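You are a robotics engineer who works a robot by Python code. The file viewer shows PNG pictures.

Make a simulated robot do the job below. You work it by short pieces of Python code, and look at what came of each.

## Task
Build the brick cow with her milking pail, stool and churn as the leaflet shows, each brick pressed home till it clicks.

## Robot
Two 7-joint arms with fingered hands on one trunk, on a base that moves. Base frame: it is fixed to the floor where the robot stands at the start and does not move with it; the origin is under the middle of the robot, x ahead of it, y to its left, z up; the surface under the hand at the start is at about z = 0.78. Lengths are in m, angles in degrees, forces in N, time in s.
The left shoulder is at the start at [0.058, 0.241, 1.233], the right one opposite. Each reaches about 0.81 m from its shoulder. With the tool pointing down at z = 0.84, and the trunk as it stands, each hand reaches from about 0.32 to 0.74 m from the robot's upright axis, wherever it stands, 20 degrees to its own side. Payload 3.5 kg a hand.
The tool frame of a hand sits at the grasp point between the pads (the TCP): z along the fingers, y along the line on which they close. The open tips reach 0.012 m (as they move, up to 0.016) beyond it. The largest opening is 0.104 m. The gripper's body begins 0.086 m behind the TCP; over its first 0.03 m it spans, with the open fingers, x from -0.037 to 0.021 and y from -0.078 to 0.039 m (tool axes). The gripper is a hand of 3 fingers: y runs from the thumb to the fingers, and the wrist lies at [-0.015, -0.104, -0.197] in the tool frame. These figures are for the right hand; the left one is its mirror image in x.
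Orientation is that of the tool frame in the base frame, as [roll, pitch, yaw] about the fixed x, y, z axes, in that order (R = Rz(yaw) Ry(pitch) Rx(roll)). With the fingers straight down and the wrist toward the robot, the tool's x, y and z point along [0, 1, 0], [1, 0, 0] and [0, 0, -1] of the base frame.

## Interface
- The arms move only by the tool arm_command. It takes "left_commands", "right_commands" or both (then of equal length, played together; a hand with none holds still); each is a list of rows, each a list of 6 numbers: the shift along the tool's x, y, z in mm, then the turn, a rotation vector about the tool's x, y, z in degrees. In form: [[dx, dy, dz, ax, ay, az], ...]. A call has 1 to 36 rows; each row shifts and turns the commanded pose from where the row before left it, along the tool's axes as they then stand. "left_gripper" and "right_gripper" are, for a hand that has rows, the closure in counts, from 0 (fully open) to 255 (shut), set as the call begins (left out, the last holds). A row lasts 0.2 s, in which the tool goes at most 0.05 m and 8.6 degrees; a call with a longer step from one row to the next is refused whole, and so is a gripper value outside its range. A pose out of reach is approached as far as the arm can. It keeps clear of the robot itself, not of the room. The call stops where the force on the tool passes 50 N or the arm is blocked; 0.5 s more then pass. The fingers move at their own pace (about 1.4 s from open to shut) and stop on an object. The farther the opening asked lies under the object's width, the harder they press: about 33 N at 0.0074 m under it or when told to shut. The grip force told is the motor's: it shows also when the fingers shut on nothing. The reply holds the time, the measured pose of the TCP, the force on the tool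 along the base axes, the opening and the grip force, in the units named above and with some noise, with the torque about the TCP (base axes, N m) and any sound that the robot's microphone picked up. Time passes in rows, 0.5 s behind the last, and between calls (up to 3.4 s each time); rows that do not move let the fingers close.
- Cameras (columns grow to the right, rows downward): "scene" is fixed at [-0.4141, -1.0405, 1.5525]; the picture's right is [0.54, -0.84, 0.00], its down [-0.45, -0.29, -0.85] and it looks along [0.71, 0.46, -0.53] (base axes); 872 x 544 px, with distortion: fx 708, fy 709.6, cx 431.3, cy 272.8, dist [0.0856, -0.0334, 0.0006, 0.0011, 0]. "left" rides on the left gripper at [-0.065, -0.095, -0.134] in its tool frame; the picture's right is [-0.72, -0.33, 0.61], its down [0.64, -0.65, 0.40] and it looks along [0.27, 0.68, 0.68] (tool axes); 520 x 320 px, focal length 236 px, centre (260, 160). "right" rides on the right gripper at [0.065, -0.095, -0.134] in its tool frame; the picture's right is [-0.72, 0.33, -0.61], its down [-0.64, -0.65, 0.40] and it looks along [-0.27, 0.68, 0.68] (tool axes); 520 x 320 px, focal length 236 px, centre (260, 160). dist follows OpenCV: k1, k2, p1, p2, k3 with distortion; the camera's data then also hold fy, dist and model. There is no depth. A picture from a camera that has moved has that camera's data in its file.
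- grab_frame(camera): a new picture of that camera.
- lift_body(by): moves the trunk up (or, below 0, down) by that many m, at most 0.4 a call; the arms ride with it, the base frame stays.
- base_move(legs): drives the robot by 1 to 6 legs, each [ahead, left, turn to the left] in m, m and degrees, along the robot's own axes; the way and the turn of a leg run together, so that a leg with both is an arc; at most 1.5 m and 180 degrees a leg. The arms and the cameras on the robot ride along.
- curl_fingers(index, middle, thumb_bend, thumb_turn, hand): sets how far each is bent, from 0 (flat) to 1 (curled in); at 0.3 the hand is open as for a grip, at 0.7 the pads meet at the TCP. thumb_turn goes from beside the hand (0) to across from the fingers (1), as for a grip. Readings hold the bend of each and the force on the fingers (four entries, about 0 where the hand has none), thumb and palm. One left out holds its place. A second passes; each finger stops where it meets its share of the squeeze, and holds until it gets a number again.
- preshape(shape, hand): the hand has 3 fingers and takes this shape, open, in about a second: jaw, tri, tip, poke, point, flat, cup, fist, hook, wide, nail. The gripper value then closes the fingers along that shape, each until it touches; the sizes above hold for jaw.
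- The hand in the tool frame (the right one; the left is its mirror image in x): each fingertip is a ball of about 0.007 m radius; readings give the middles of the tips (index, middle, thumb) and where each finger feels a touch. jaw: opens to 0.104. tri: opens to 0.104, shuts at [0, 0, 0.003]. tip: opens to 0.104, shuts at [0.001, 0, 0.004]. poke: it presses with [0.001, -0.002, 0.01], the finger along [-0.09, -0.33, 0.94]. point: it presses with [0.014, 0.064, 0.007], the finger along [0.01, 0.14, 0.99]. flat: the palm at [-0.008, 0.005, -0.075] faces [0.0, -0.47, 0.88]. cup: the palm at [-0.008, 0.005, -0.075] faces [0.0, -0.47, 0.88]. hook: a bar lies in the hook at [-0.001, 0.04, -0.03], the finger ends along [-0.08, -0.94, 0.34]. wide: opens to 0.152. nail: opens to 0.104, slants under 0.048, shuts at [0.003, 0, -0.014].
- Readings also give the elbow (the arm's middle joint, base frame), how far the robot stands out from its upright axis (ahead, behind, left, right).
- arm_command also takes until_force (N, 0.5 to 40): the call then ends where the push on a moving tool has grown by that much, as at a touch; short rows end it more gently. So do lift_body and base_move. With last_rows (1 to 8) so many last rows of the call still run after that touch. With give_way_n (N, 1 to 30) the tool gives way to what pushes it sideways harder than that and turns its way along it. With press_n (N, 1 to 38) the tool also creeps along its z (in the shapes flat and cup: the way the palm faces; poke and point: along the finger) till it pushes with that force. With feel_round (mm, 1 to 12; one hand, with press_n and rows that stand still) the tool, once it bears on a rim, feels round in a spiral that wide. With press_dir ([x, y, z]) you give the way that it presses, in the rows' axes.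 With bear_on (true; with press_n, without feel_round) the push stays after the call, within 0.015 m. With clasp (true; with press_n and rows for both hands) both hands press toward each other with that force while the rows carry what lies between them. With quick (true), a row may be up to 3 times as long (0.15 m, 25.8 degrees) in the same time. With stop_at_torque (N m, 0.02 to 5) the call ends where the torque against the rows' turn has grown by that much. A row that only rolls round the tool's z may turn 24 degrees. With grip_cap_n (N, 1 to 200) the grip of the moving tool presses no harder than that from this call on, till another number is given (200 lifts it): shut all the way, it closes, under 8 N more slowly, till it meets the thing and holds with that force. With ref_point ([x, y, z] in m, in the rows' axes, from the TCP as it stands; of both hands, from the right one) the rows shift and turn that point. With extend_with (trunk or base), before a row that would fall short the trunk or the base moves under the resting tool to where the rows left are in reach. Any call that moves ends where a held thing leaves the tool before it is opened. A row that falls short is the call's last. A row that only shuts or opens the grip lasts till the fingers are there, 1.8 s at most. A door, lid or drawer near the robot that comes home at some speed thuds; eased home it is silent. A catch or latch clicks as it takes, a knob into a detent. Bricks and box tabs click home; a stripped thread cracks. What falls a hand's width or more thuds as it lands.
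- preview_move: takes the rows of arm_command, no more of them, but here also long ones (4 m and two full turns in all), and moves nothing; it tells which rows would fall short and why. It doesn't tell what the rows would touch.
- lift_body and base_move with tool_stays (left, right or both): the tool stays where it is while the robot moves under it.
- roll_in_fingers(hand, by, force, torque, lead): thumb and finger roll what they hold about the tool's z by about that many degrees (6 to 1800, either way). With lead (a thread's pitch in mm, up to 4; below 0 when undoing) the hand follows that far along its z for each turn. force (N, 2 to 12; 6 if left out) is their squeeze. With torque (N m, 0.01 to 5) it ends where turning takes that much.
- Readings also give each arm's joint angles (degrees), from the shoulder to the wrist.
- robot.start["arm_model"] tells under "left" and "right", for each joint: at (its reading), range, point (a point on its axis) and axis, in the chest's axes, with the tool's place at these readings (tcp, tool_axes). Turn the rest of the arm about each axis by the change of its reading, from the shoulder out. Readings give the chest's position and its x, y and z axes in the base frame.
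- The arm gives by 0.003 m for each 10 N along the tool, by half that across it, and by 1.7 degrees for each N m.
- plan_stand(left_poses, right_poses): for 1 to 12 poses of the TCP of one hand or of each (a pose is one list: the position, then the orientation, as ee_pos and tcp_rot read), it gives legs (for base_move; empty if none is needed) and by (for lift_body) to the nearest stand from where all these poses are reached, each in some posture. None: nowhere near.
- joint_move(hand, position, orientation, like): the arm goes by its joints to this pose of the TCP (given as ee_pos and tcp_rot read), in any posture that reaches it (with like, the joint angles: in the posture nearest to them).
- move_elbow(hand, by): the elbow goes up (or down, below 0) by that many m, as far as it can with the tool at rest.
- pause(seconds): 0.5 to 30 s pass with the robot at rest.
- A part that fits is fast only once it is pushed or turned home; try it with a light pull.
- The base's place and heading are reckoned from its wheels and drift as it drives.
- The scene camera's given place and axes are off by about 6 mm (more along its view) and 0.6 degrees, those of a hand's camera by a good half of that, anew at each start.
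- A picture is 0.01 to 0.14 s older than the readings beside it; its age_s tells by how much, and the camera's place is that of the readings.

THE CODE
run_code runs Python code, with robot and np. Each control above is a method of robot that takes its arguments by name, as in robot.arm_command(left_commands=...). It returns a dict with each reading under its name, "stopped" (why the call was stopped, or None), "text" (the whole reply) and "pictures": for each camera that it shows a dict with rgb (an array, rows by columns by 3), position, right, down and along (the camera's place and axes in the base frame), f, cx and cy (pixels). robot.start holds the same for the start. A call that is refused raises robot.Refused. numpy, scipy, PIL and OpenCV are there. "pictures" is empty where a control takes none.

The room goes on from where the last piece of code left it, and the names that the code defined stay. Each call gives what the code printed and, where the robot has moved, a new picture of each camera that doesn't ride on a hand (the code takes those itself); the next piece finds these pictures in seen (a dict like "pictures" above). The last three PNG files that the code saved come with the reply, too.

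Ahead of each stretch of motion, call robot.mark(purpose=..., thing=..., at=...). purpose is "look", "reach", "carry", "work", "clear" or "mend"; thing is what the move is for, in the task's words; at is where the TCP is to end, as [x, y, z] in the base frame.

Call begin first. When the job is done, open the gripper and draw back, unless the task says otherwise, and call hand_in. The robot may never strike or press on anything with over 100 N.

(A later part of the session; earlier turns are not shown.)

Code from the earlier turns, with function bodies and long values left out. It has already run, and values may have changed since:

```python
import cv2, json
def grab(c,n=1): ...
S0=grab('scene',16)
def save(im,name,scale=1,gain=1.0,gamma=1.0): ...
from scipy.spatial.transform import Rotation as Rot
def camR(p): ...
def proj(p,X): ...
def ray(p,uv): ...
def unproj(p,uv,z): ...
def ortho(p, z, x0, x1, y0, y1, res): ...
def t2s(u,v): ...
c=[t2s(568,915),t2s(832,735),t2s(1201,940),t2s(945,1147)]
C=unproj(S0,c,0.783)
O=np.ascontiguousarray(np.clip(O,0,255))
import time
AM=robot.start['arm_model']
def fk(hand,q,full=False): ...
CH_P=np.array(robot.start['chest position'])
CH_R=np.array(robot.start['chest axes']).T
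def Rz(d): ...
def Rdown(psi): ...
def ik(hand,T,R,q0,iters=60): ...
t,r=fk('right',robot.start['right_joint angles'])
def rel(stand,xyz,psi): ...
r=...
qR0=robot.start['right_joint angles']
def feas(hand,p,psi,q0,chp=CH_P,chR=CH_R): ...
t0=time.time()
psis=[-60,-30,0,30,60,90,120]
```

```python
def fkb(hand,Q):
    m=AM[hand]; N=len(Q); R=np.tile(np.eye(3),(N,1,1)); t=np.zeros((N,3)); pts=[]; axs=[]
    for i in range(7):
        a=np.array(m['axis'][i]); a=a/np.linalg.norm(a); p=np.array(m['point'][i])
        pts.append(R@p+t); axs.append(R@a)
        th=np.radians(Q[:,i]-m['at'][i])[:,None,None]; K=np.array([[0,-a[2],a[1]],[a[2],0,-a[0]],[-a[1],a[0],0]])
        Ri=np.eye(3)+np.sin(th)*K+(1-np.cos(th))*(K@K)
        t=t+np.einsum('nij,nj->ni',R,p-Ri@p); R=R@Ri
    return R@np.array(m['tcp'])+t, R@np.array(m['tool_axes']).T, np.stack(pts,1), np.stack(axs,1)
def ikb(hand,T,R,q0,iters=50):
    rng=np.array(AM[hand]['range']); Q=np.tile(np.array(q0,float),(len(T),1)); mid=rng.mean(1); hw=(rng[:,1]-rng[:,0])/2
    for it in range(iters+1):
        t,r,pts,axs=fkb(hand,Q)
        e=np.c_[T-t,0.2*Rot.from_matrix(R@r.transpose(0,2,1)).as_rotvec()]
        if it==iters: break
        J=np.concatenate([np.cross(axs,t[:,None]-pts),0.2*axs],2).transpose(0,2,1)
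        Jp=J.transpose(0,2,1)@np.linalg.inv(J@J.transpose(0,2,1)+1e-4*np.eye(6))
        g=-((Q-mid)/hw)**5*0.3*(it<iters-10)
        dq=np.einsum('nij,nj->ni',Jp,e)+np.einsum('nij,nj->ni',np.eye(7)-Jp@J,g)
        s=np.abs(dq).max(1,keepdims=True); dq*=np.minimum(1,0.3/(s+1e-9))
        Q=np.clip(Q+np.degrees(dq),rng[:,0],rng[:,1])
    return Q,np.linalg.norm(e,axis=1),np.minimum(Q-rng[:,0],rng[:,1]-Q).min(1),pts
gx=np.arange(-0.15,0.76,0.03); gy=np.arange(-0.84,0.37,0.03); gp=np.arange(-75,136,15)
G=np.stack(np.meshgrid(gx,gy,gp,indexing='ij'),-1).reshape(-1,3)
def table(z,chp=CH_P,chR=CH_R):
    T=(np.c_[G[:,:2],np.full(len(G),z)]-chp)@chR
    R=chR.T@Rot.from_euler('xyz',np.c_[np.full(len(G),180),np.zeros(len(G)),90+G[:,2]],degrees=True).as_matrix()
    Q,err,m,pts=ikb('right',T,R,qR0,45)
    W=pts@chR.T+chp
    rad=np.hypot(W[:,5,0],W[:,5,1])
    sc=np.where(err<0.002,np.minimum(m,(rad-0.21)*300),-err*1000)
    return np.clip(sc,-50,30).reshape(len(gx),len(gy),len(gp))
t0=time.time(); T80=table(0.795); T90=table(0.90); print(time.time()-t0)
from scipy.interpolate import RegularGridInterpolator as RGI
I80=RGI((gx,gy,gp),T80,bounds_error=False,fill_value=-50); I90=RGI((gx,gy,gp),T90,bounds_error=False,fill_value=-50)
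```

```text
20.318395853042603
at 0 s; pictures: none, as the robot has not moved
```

```python
# name: x,y,heading of a grip line, period
BR={'blkA':(0.551,0.206,-35,90),'pinkR':(0.518,0.011,0,90),'wFar':(0.545,-0.103,20,90),'blue':(0.56,-0.20,0,90),'blkB':(0.467,-0.34,-30,90),'wRight':(0.371,-0.402,15,90),
'blk3':(0.40,0.251,-35,180),'pink3':(0.371,0.131,-15,180),'blk4':(0.392,0.059,80,180),'w6':(0.38,-0.052,87,180),'brP':(0.43,-0.15,35,90),'g1':(0.351,-0.226,0,90),'g2':(0.29,-0.075,0,90),
'wNear':(0.23,-0.165,-15,90),'wLeft':(0.313,0.104,0,90),'blkP':(0.30,0.17,0,90),'hid1':(0.2,0.01,0,90),'hid2':(0.2,0.15,0,90)}
def score(st,I80=I80,I90=I90):
    bx,by,th=st; out={}
    def s(I,x,y,psis):
        p=Rz(-th)@np.array([x-bx,y-by,0]); return I([[p[0],p[1],a-th] for a in psis])
    for k,(x,y,a,per) in BR.items(): out[k]=s(I80,x,y,a+per*np.arange(-2,3)).max()
    out['cow']=min(s(I,x,y,[-5])[0] for I in (I80,I90) for x,y in [(0.25,-0.32),(0.24,-0.44)])
    out['churn']=min(s(I,x,y,[85])[0] for I in (I80,I90) for x,y in [(0.18,-0.38),(0.175,-0.46)])
    return out
res=[]
for bx in np.arange(-0.24,-0.02,0.03):
  for by in np.arange(-0.12,0.25,0.03):
    for th in range(-10,61,10):
        o=score((bx,by,th)); v=np.array(list(o.values()))
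        res.append((np.minimum(v,12).sum()+3*v.min(),round(bx,2),round(by,2),th,{k:round(x) for k,x in o.items() if x<10}))
res.sort(key=lambda a:-a[0])
for r in res[:15]: print(r)
for th in (0,10,20): print([r for r in res if r[3]==th][0])
```

```text
(np.float64(193.80147844036998), np.float64(-0.12), np.float64(0.12), 30, {'blk4': 4, 'w6': -4, 'cow': 3})
(np.float64(183.78478570665018), np.float64(-0.09), np.float64(0.12), 30, {'wRight': 1, 'blk4': 4, 'w6': 3, 'hid1': 10, 'cow': -3})
(np.float64(174.89212359078618), np.float64(-0.09), np.float64(0.09), 30, {'blk4': 4, 'w6': -7, 'wNear': 8, 'hid1': 9, 'cow': 1})
(np.float64(166.43540983795), np.float64(-0.03), np.float64(0.15), 20, {'w6': -11, 'hid1': 7, 'cow': 1})
(np.float64(149.0886119906855), np.float64(-0.09), np.float64(0.15), 30, {'wRight': 3, 'blk4': 8, 'cow': 1, 'churn': -13})
(np.float64(147.86457661936038), np.float64(-0.15), np.float64(0.09), 40, {'wRight': 5, 'blk4': -7, 'cow': -12, 'churn': 6})
(np.float64(141.07791439585375), np.float64(-0.12), np.float64(0.09), 30, {'blkA': 5, 'blk4': -3, 'w6': -13, 'g2': 9, 'cow': 3})
(np.float64(139.80549872321373), np.float64(-0.03), np.float64(0.18), 20, {'blk4': -11, 'w6': 1, 'hid1': 9, 'hid2': 9, 'cow': 3, 'churn': -5})
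(np.float64(139.71626268076162), np.float64(-0.09), np.float64(0.06), 30, {'blkA': 8, 'blk4': 6, 'w6': -12, 'g2': 7, 'wNear': 5, 'hid1': 10, 'cow': -3})
(np.float64(130.55548392651752), np.float64(-0.12), np.float64(0.15), 30, {'blk4': -1, 'w6': 2, 'cow': 3, 'churn': -17})
(np.float64(125.4942150615653), np.float64(-0.06), np.float64(0.09), 30, {'blk3': 9, 'w6': -1, 'hid1': 6, 'cow': -20})
(np.float64(124.60405116341349), np.float64(-0.06), np.float64(0.15), 20, {'w6': -20, 'g2': 7, 'hid1': 2, 'cow': 5})
(np.float64(121.9519902205574), np.float64(-0.03), np.float64(0.09), 20, {'blk3': 9, 'w6': -20, 'g2': 5, 'hid1': 7, 'cow': 4})
(np.float64(118.34039159395265), np.float64(-0.06), np.float64(0.12), 30, {'blk4': 3, 'w6': 8, 'hid1': 7, 'cow': -22})
(np.float64(111.10261749475958), np.float64(-0.15), np.float64(0.12), 40, {'wRight': 9, 'blk4': 4, 'cow': -19, 'churn': -18})
(np.float64(-121.42734767011933), np.float64(-0.03), np.float64(0.18), 0, {'blkA': -23, 'blue': -23, 'blk3': 7, 'blk4': -50, 'w6': -50, 'wNear': 9, 'hid1': 3})
(np.float64(-7.755403258642659), np.float64(-0.03), np.float64(0.18), 10, {'blk4': -23, 'w6': -44, 'g2': 8, 'hid1': 2, 'cow': 4})
(np.float64(166.43540983795), np.float64(-0.03), np.float64(0.15), 20, {'w6': -11, 'hid1': 7, 'cow': 1})
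at 0 s; pictures: none, as the robot has not moved
```

```python
def best(st,x,y,z,psi,chp=CH_P,chR=CH_R,n=60,hand='right',show=3):
    bx,by,th=st; p=Rz(-th)@np.array([x-bx,y-by,z])
    T=np.tile(chR.T@(p-chp),(n,1)); R=np.tile(chR.T@Rdown(psi-th),(n,1,1))
    rng=np.array(AM[hand]['range']); rs=np.random.RandomState(0)
    out=[]
    Q0=np.array(qR0)+rs.randn(n,7)*35
    Q0=np.clip(Q0,rng[:,0],rng[:,1])
    Q,err,m,pts=ikb2(hand,T,R,Q0,60)
    W=pts@chR.T+chp
    ok=np.where(err<0.002)[0]; ok=ok[np.argsort(-m[ok])]
    print(st,(x,y,z,psi),'rel',p[:2].round(2),psi-th,len(ok))
    for i in ok[:1]: print('   ',Q[i].round(),round(m[i]),'elbow',W[i,3].round(2))
def ikb2(hand,T,R,Q0,iters=50):
    rng=np.array(AM[hand]['range']); Q=Q0.copy(); mid=rng.mean(1); hw=(rng[:,1]-rng[:,0])/2
    for it in range(iters+1):
        t,r,pts,axs=fkb(hand,Q)
        e=np.c_[T-t,0.2*Rot.from_matrix(R@r.transpose(0,2,1)).as_rotvec()]
        if it==iters: break
        J=np.concatenate([np.cross(axs,t[:,None]-pts),0.2*axs],2).transpose(0,2,1)
        Jp=J.transpose(0,2,1)@np.linalg.inv(J@J.transpose(0,2,1)+1e-4*np.eye(6))
        g=(np.exp(-(Q-rng[:,0])/12)-np.exp(-(rng[:,1]-Q)/12))*0.4*(it<iters-10)
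        dq=np.einsum('nij,nj->ni',Jp,e)+np.einsum('nij,nj->ni',np.eye(7)-Jp@J,g)
        s=np.abs(dq).max(1,keepdims=True); dq*=np.minimum(1,0.3/(s+1e-9))
        Q=np.clip(Q+np.degrees(dq),rng[:,0],rng[:,1])
    return Q,np.linalg.norm(e,axis=1),np.minimum(Q-rng[:,0],rng[:,1]-Q).min(1),pts
for st in [(-0.12,0.12,30),(-0.12,0.0,0)]:
    for a in [(0.25,-0.32,0.8,-5),(0.25,-0.32,0.92,-5),(0.24,-0.44,0.8,-5),(0.24,-0.44,0.94,-5),(0.175,-0.46,0.8,85),(0.18,-0.38,0.9,85),(0.38,-0.052,0.8,87),(0.392,0.059,0.8,83),(0.371,0.131,0.8,-15),(0.551,0.206,0.8,55),(0.40,0.251,0.8,38)]:
        best(st,*a)
```

```text
(-0.12, 0.12, 30) (0.25, -0.32, 0.8, -5) rel [ 0.1  -0.57] -35 60
    [  15.  103. -107.  113.  125.   49.   -6.] 31 elbow [ 0.04 -0.54  1.27]
(-0.12, 0.12, 30) (0.25, -0.32, 0.92, -5) rel [ 0.1  -0.57] -35 60
    [-35.   7.  82. 128.  58. -82. -16.] 16 elbow [-0.13 -0.3   1.01]
(-0.12, 0.12, 30) (0.24, -0.44, 0.8, -5) rel [ 0.03 -0.66] -35 54
    [-16.  96. -94.  87. 108.  57.  27.] 50 elbow [ 0.06 -0.54  1.24]
(-0.12, 0.12, 30) (0.24, -0.44, 0.94, -5) rel [ 0.03 -0.66] -35 47
    [-36.  19.  94. 103.  67. -85. -31.] 30 elbow [-0.13 -0.37  1.03]
(-0.12, 0.12, 30) (0.175, -0.46, 0.8, 85) rel [-0.03 -0.65] 55 54
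    [-25.  77. -88.  32.  44.  89.   6.] 26 elbow [ 0.01 -0.53  1.15]
(-0.12, 0.12, 30) (0.18, -0.38, 0.9, 85) rel [ 0.01 -0.58] 55 60
    [ -10.  110. -100.   85.   41.   73.   -6.] 37 elbow [ 0.07 -0.53  1.31]
(-0.12, 0.12, 30) (0.38, -0.052, 0.8, 87) rel [ 0.35 -0.4 ] 57 59
    [ -9.  72. -15.  98. 105. -42. -68.] 46 elbow [ 0.06 -0.52  1.13]
(-0.12, 0.12, 30) (0.392, 0.059, 0.8, 83) rel [ 0.41 -0.31] 53 29
    [ 65.  70. -99. 100.  98. -22. -38.] 44 elbow [ 0.17 -0.51  1.16]
(-0.12, 0.12, 30) (0.371, 0.131, 0.8, -15) rel [ 0.43 -0.24] -45 33
    [  69.   41. -106.  110.   27.  -91.  130.] 24 elbow [ 0.27 -0.42  1.12]
(-0.12, 0.12, 30) (0.551, 0.206, 0.8, 55) rel [ 0.62 -0.26] 25 27
    [ 55.  31. -55.  56.  63. -42. -11.] 54 elbow [ 0.27 -0.38  1.07]
(-0.12, 0.12, 30) (0.4, 0.251, 0.8, 38) rel [ 0.52 -0.15] 8 29
    [ 50.  35. -73.  95.  21. -60.  59.] 49 elbow [ 0.25 -0.39  1.05]
(-0.12, 0.0, 0) (0.25, -0.32, 0.8, -5) rel [ 0.37 -0.32] -5 45
    [  59.   73. -103.  123.    4.  -53.   95.] 21 elbow [ 0.15 -0.52  1.16]
(-0.12, 0.0, 0) (0.25, -0.32, 0.92, -5) rel [ 0.37 -0.32] -5 56
    [  77.   85. -101.  140.   27.  -61.   80.] 4 elbow [ 0.11 -0.54  1.21]
(-0.12, 0.0, 0) (0.24, -0.44, 0.8, -5) rel [ 0.36 -0.44] -5 59
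    [-22.  41.  16. 113.  37. -52.  11.] 31 elbow [-0.02 -0.44  1.02]
(-0.12, 0.0, 0) (0.24, -0.44, 0.94, -5) rel [ 0.36 -0.44] -5 60
    [  83.  104. -101.  129.   48.  -41.   49.] 15 elbow [ 0.01 -0.54  1.24]
(-0.12, 0.0, 0) (0.175, -0.46, 0.8, 85) rel [ 0.3  -0.46] 85 57
    [ 48.  84. -86.  84. -43.  54.  63.] 60 elbow [ 0.1  -0.54  1.19]
(-0.12, 0.0, 0) (0.18, -0.38, 0.9, 85) rel [ 0.3  -0.38] 85 58
    [  82.   94. -104.  111.  122.  -55.  -87.] 33 elbow [ 0.06 -0.54  1.22]
(-0.12, 0.0, 0) (0.38, -0.052, 0.8, 87) rel [ 0.5  -0.05] 87 22
    [ 66.  22. -85.  66.  99. -48. -57.] 45 elbow [ 0.31 -0.33  1.09]
(-0.12, 0.0, 0) (0.392, 0.059, 0.8, 83) rel [0.51 0.06] 83 24
    [ 67.   3. -87.  50.  95. -45. -49.] 26 elbow [ 0.32 -0.23  1.09]
(-0.12, 0.0, 0) (0.371, 0.131, 0.8, -15) rel [0.49 0.13] -15 23
    [ 60. -22. -90.  45.  18. -77.  95.] 1 elbow [ 0.28 -0.1   1.08]
(-0.12, 0.0, 0) (0.551, 0.206, 0.8, 55) rel [0.67 0.21] 55 0
(-0.12, 0.0, 0) (0.4, 0.251, 0.8, 38) rel [0.52 0.25] 38 0
at 0 s; pictures: none, as the robot has not moved
```

```python
ST=dict(robot.start)
def pose(hand,s=None):
    s=s or ST
    return np.array(s[hand+'_ee_pos'],float),Rot.from_euler('xyz',s[hand+'_tcp_rot'],degrees=True).as_matrix()
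def rows_from(p0,R0,way):
    rows=[]; p,R=p0,R0
    for p1,R1 in way:
        d=R.T@(np.array(p1)-p)*1000; a=np.degrees(Rot.from_matrix(R.T@R1).as_rotvec())
        rows.append([float(v) for v in np.r_[d,a]]); p,R=np.array(p1,float),R1
    return rows
def test_stand(st,seqs):
    bx,by,th=st
    for name,seq in seqs.items():
        way=[(Rz(-th)@np.array([x-bx,y-by,z]),Rdown(psi-th)) for x,y,z,psi in seq]
        r=robot.preview_move(right_commands=rows_from(*pose('right'),way))
        print(st,name,r['text'].replace('\n',' | ')[:260])
def cyc(x,y,psi,px,py,pz,ppsi=-5): return [(0.25,-0.36,0.92,-5),(x,y,0.88,psi),(x,y,0.795,psi),(x,y,0.90,psi),(px,py,pz+0.05,ppsi),(px,py,pz,ppsi)]
seqs={'blkA':cyc(0.551,0.206,55,0.25,-0.32,0.8),'blkB':cyc(0.467,-0.34,-30,0.24,-0.42,0.8),'w6':cyc(0.38,-0.052,87,0.245,-0.38,0.84),
'blk4':cyc(0.392,0.059,83,0.24,-0.41,0.86),'blk3':cyc(0.40,0.251,38,0.25,-0.32,0.86),'pink3':cyc(0.371,0.131,-15,0.24,-0.44,0.88),'wNear':cyc(0.23,-0.165,-15,0.25,-0.32,0.82),
'hid1':cyc(0.2,0.01,45,0.24,-0.43,0.90),'hid2':cyc(0.2,0.15,60,0.25,-0.33,0.87),'blue':cyc(0.57,-0.2,20,0.175,-0.46,0.83,85),'brP':cyc(0.43,-0.15,35,0.18,-0.38,0.81,85),'wFar':cyc(0.545,-0.103,20,0.25,-0.32,0.84),'wRight':cyc(0.371,-0.402,15,0.25,-0.32,0.82)}
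test_stand((-0.12,0.10,25),seqs)
```

```text
(-0.12, 0.1, 25) blkA every row is in reach | right fingertips at the last pose, as now bent (base frame): [[0.212, -0.563, 0.798], [0.204, -0.578, 0.797], [0.107, -0.51, 0.799]]
(-0.12, 0.1, 25) blkB every row is in reach | right fingertips at the last pose, as now bent (base frame): [[0.16, -0.649, 0.798], [0.153, -0.664, 0.797], [0.056, -0.596, 0.799]]
(-0.12, 0.1, 25) w6 every row is in reach | right fingertips at the last pose, as now bent (base frame): [[0.182, -0.615, 0.838], [0.174, -0.63, 0.837], [0.078, -0.562, 0.839]]
(-0.12, 0.1, 25) blk4 every row is in reach | right fingertips at the last pose, as now bent (base frame): [[0.165, -0.64, 0.858], [0.157, -0.655, 0.857], [0.06, -0.587, 0.859]]
(-0.12, 0.1, 25) blk3 right hand would fall short: row 2, 5, 6 (row 2: joint 4 at its end (1 is at the shoulder); short by 0.438 m and 29.0 degrees; another posture of the arm reaches the last pose; with extend_with the robot looks for a place from which the rows are in reach) | ri
(-0.12, 0.1, 25) pink3 right hand would fall short: row 2, 3, 5, 6 (row 2: joint 4 at its end (1 is at the shoulder); short by 0.367 m and 7.0 degrees; another posture of the arm reaches the last pose; with extend_with the robot looks for a place from which the rows are in reach) | 
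(-0.12, 0.1, 25) wNear right hand would fall short: row 2, 3, 4, 5 (row 2: joint 4 at its end (1 is at the shoulder); short by 0.094 m and 5.0 degrees; another posture of the arm reaches the last pose; with extend_with the robot looks for a place from which the rows are in reach) | 
(-0.12, 0.1, 25) hid1 right hand would fall short: row 2, 3, 4, 5 (row 2: joint 4 at its end (1 is at the shoulder); short by 0.231 m and 30.0 degrees; another posture of the arm reaches the last pose; with extend_with the robot looks for a place from which the rows are in reach) |
(-0.12, 0.1, 25) hid2 right hand would fall short: row 2, 3, 4, 5 (row 2: joint 4 at its end (1 is at the shoulder); short by 0.374 m and 47.0 degrees; another posture of the arm reaches the last pose; with extend_with the robot looks for a place from which the rows are in reach) |
(-0.12, 0.1, 25) blue every row is in reach | right fingertips at the last pose, as now bent (base frame): [[0.055, -0.581, 0.828], [0.07, -0.589, 0.827], [0.002, -0.686, 0.829]]
(-0.12, 0.1, 25) brP every row is in reach | right fingertips at the last pose, as now bent (base frame): [[0.093, -0.511, 0.808], [0.109, -0.518, 0.807], [0.04, -0.615, 0.809]]
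(-0.12, 0.1, 25) wFar every row is in reach | right fingertips at the last pose, as now bent (base frame): [[0.212, -0.563, 0.838], [0.204, -0.578, 0.837], [0.107, -0.51, 0.839]]
(-0.12, 0.1, 25) wRight every row is in reach | right fingertips at the last pose, as now bent (base frame): [[0.212, -0.563, 0.818], [0.204, -0.578, 0.817], [0.107, -0.51, 0.819]]
at 0 s; pictures: scene
```

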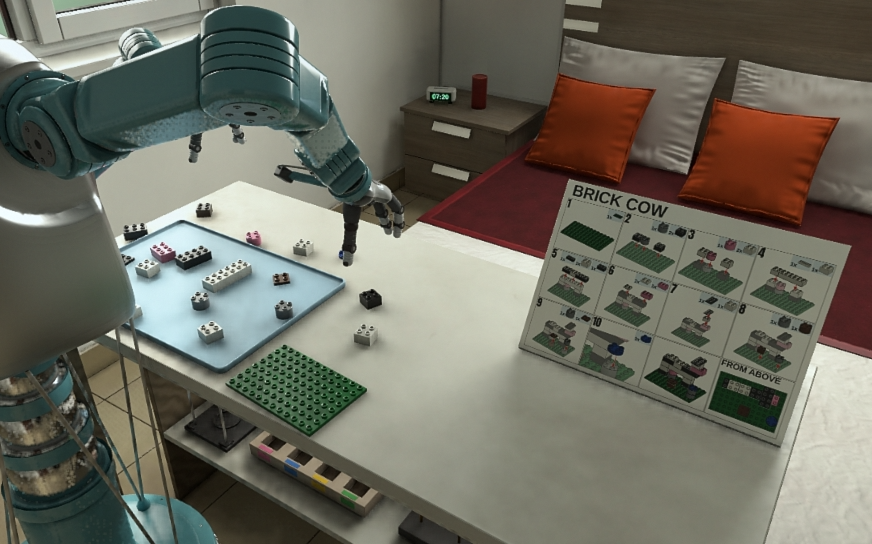

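```python
def arc_pts(a,b,S,n=4,bulge=0.0):
    # a,b: (x,y,z,psi); interpolate in polar coordinates about S
    a=np.array(a,float); b=np.array(b,float); out=[]
    ra,rb=np.linalg.norm(a[:2]-S),np.linalg.norm(b[:2]-S)
    ta,tb=np.arctan2(*(a[:2]-S)[::-1]),np.arctan2(*(b[:2]-S)[::-1])
    for s in np.linspace(0,1,n+1)[1:]:
        r=ra+(rb-ra)*s+bulge*np.sin(np.pi*s); t=ta+(tb-ta)*s
        out.append((S[0]+r*np.cos(t),S[1]+r*np.sin(t),a[2]+(b[2]-a[2])*s,a[3]+(b[3]-a[3])*s))
    return out
def cyc2(S,x,y,psi,px,py,pz,ppsi=-5):
    h=(0.25,-0.36,max(0.87,pz+0.03),-5)
    return [h]+arc_pts(h,(x,y,0.86,psi),S)+[(x,y,0.795,psi),(x,y,0.85,psi)]+arc_pts((x,y,0.85,psi),(px,py,pz+0.035,ppsi),S)+[(px,py,pz,ppsi)]
JOBS={'blkA':(0.551,0.206,55,0.25,-0.32,0.8),'blkB':(0.467,-0.34,-30,0.24,-0.42,0.8),'w6':(0.38,-0.052,87,0.245,-0.38,0.84),
'blk4':(0.392,0.059,83,0.24,-0.41,0.86),'blk3':(0.40,0.251,38,0.25,-0.32,0.86),'pink3':(0.371,0.131,-15,0.24,-0.44,0.88),'wNear':(0.23,-0.165,-15,0.25,-0.32,0.82),
'hid1':(0.2,0.01,45,0.24,-0.43,0.90),'hid2':(0.2,0.15,60,0.25,-0.33,0.87),'blue':(0.57,-0.2,20,0.175,-0.46,0.83,85),'brP':(0.43,-0.15,35,0.18,-0.38,0.81,85),'wFar':(0.545,-0.103,20,0.25,-0.32,0.84),'wRight':(0.371,-0.402,15,0.25,-0.32,0.82),'blkP':(0.30,0.17,45,0.24,-0.43,0.91,85)}
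def test2(st):
    bx,by,th=st; S=(np.array([bx,by,0])+Rz(th)@[0.058,-0.241,0])[:2]
    for name,j in JOBS.items():
        way=[(Rz(-th)@np.array([x-bx,y-by,z]),Rdown(psi-th)) for x,y,z,psi in cyc2(S,*j)]
        r=robot.preview_move(right_commands=rows_from(*pose('right'),way))
        t=r['text']
        if not t.startswith('every'): print(st,name,t[28:150])
for st in [(-0.15,0.09,25),(-0.18,0.07,25),(-0.15,0.05,15),(-0.17,0.10,32)]: test2(st); print()
```

```text
(-0.15, 0.09, 25) blkA  row 6 (row 6: the arm is stretched; short by 0.03 m and 0.0 degrees; another posture of the arm reaches the last pose; wi
(-0.15, 0.09, 25) wNear  row 5, 7 (row 5: joint 4 at its end (1 is at the shoulder); short by 0.033 m and 2.0 degrees; another posture of the arm 
(-0.15, 0.09, 25) hid1  row 5, 7, 8 (row 5: joint 4 at its end (1 is at the shoulder); short by 0.085 m and 12.0 degrees; another posture of the 

(-0.18, 0.07, 25) blkA  row 5, 6, 7 (row 5: the arm is stretched; short by 0.046 m and 3.0 degrees; another posture of the arm reaches the last p

(-0.15, 0.05, 15) blkA  row 5, 6, 7, 8 (row 5: the arm is stretched; short by 0.099 m and 7.0 degrees; another posture of the arm reaches the las
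(-0.15, 0.05, 15) blk3  row 5, 6, 7 (row 5: the arm would meet the other arm; short by 0.042 m and 2.0 degrees; another posture of the arm reache
(-0.15, 0.05, 15) pink3  row 5, 6, 7 (row 5: the arm would meet the other arm; short by 0.015 m and 0.0 degrees; another posture of the arm reache

(-0.17, 0.1, 32) wNear  row 5 (row 5: joint 4 at its end (1 is at the shoulder); short by 0.016 m and 1.0 degrees; another posture of the arm rea
(-0.17, 0.1, 32) hid1  row 5, 7, 8 (row 5: joint 4 at its end (1 is at the shoulder); short by 0.073 m and 10.0 degrees; another posture of the
at 0 s; pictures: scene
```

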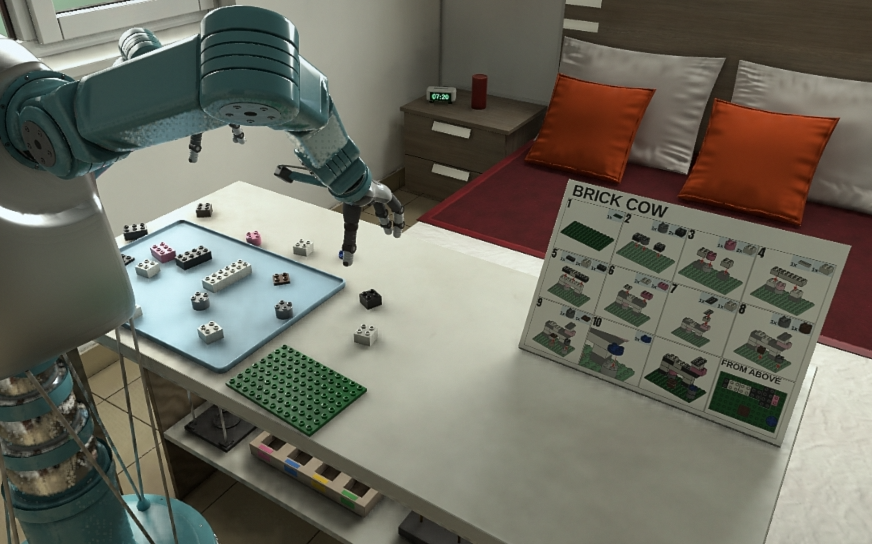

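```python
L0=grab('left',8); R0=grab('right',8)
print(unproj(S0,[[385,182],[400,172]],0.0))
JOBS['wplate']=(0.2,0.01,45,0.25,-0.335,0.87)
JOBS['blkA']=(0.551,0.206,55,0.25,-0.32,0.8)
for st in [(-0.185,0.10,30),(-0.19,0.10,33),(-0.18,0.085,30)]: test2(st); print()
```

```text
[[2.2858 0.9673 0.    ]
 [2.4307 0.9733 0.    ]]
(-0.185, 0.1, 30) blkA  row 6, 7 (row 6: the arm is stretched; short by 0.054 m and 0.0 degrees; another posture of the arm reaches the last pose

(-0.19, 0.1, 33) blkA  row 6, 7 (row 6: the arm is stretched; short by 0.031 m and 0.0 degrees; another posture of the arm reaches the last pose
(-0.19, 0.1, 33) hid1  row 5 (row 5: joint 4 at its end (1 is at the shoulder); short by 0.022 m and 3.0 degrees; another posture of the arm rea
(-0.19, 0.1, 33) wplate  row 5 (row 5: joint 4 at its end (1 is at the shoulder); short by 0.02 m and 3.0 degrees; another posture of the arm reac

(-0.18, 0.085, 30) blkA  row 6, 7 (row 6: the arm is stretched; short by 0.054 m and 0.0 degrees; another posture of the arm reaches the last pose
(-0.18, 0.085, 30) wNear  row 5 (row 5: joint 4 at its end (1 is at the shoulder); short by 0.012 m and 1.0 degrees; another posture of the arm rea
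(-0.18, 0.085, 30) hid1  row 5 (row 5: joint 4 at its end (1 is at the shoulder); short by 0.033 m and 5.0 degrees; another posture of the arm rea
(-0.18, 0.085, 30) wplate  row 5 (row 5: joint 4 at its end (1 is at the shoulder); short by 0.022 m and 3.0 degrees; another posture of the arm rea
at 0 s; pictures: scene
```

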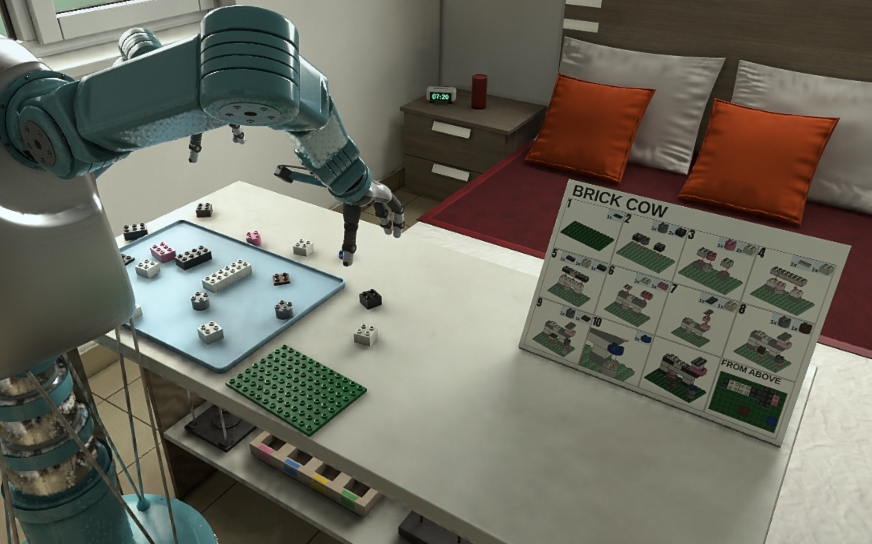

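```python
LOG=[]
def upd(r,show=True,hand='right'):
    for k,v in r.items():
        if k not in('pictures',): ST[k]=v
    LOG.append({k:v for k,v in r.items() if k!='pictures'})
    if show:
        print('t',r.get('clock'),'stopped:',r['stopped'],'| pos',r.get(hand+'_ee_pos'),r.get(hand+'_tcp_rot'),'F',r.get(hand+'_contact_force'),'w',r.get(hand+'_gripper_width'),'gf',r.get(hand+'_gripper_force'))
        known=set(robot.start.keys())
        ex={k:v for k,v in r.items() if k not in known}
        if ex: print('   extra',ex)
    return r
th=np.radians(30); A=np.array([[np.sin(th),-(1-np.cos(th))],[1-np.cos(th),np.sin(th)]])/th
a,l=np.linalg.solve(A,[-0.186,0.101]); print(a,l)
robot.mark(purpose='reach',thing='bricks and plate',at=[0.355,-0.067,0.976])
r=upd(robot.base_move(legs=[[float(a),float(l),30.0]]))
print(r['text'])
S1=grab('scene',12); L1=grab('left',8); R1=grab('right',8)
save(S1['rgb'][170:450,40:420],'tab.png',scale=4,gain=1.1)
save(L1['rgb'],'l.png',2); save(R1['rgb'],'r.png',2)
```

```text
-0.15528930453046066 0.14737659641298395
t 2.2 stopped: None | pos [0.3566, -0.0676, 0.976] [-180.0, -0.1, 120.3] F [-0.1, 0.3, -0.2] w 0.1033 gf 0.0
clock: 2.2
left_ee_pos: [0.2155, 0.3522, 1.0174]
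left_tcp_rot: [-179.9, 0.1, 120.3]
left_contact_force: [-0.1, -0.5, -1.4]
left_wrist_torque: [-0.02, -0.01, 0.03]
left_gripper_width: 0.1036
left_gripper_force: 0.1
left_shape: jaw
left_bend: [0.3, 0.3, 0.3, 0.97]
left_finger forces: [0.0, 0.0, 0.1, 0.1, 0.0, 0.0]
left_fingertips: [[-0.0055, 0.0575, 0.0028], [0.0114, 0.0591, 0.0046], [0.0, -0.0592, 0.002]]
left_joint angles: [39.6, -11.6, -33.7, 111.7, -12.7, -114.8, 28.3]
left_elbow: [-0.0607, 0.3604, 1.0016]
right_ee_pos: [0.3566, -0.0676, 0.976]
right_tcp_rot: [-180.0, -0.1, 120.3]
right_contact_force: [-0.1, 0.3, -0.2]
right_wrist_torque: [0.04, -0.03, 0.02]
right_gripper_width: 0.1033
right_gripper_force: 0.0
right_shape: jaw
right_bend: [0.3, 0.3, 0.3, 0.97]
right_finger forces: [0.1, 0.1, 0.1, 0.0, 0.0, 0.1]
right_fingertips: [[0.0064, 0.0578, 0.0036], [-0.0112, 0.0589, 0.0038], [-0.0004, -0.0587, 0.0017]]
right_joint angles: [7.1, 114.9, -31.8, 129.6, 46.2, -25.9, 69.0]
right_elbow: [0.145, -0.3131, 1.3488]
trunk travel left (down, up): [-0.33, 0.424]
robot x, y, heading: [-0.1832, 0.0989, 30.1]
stands out: [0.548, 0.24, 0.303, 0.593]
chest position: [-0.1527, 0.118, 1.2358]
chest axes: [[0.8601, 0.4993, -0.1047], [-0.502, 0.8648, -0.0004], [0.0903, 0.0529, 0.9945]]
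at 2 s; pictures: scene, tab.png, l.png, r.png
```

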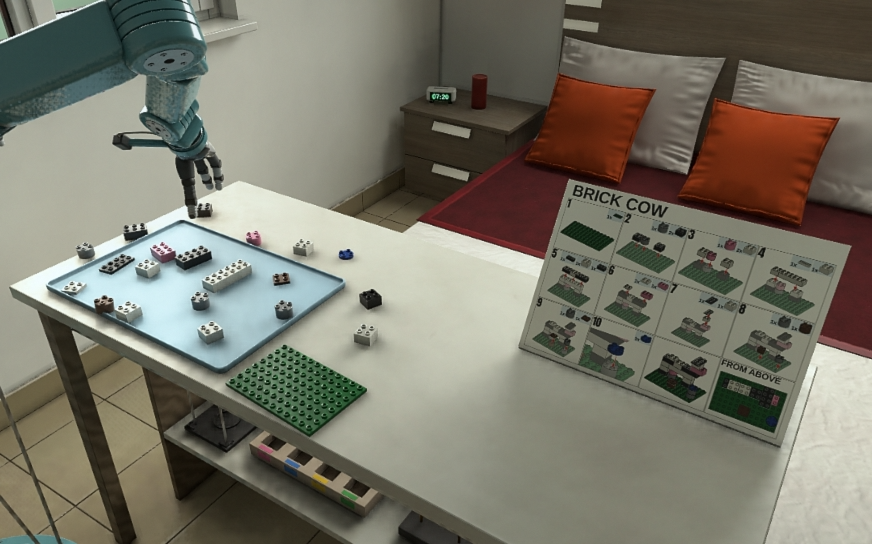

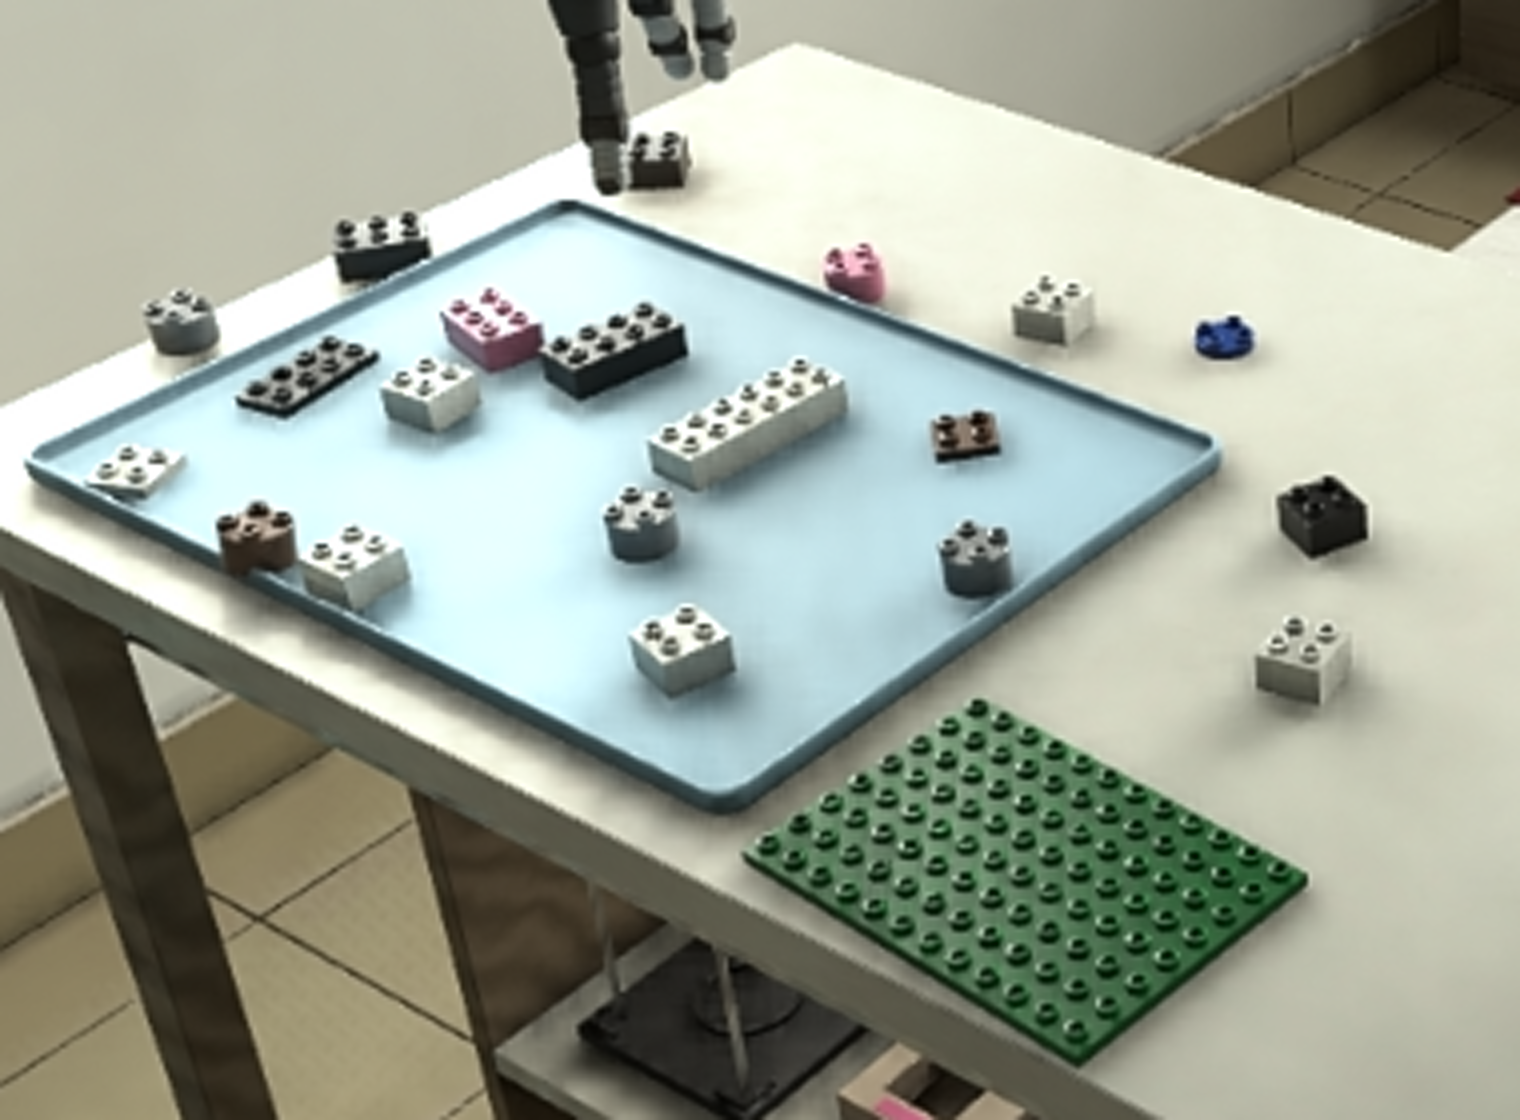

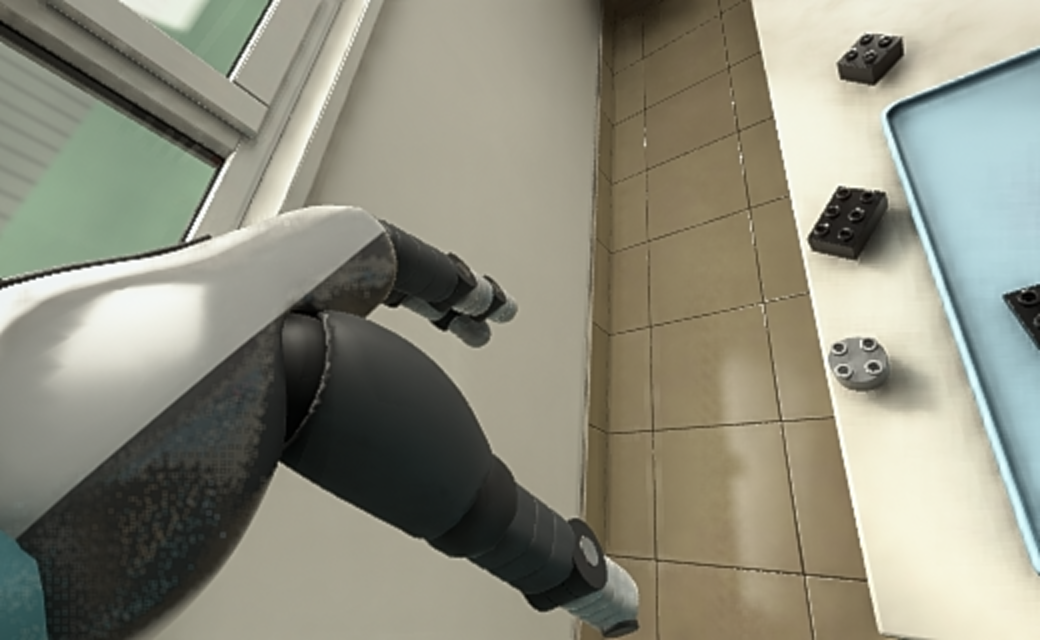

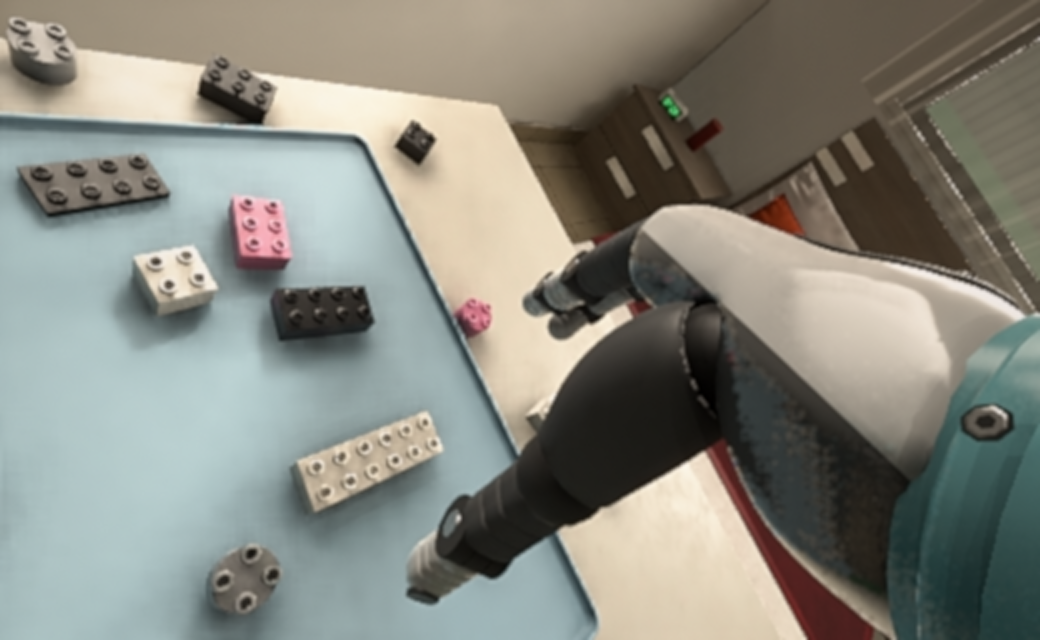

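```python
import shutil, os
print(shutil.which('gcc'),shutil.which('cc'),os.cpu_count())
try:
    import numba; print('numba')
except Exception as e: print(e)
save(R1['rgb'][60:320,0:260],'r.png',5)
save(L0['rgb'][80:320,320:520],'l.png',6)
save(L1['rgb'][0:220,380:520],'l2.png',6)
```

```text
None None 2
No module named 'numba'
at 2 s; pictures: r.png, l.png, l2.png
```

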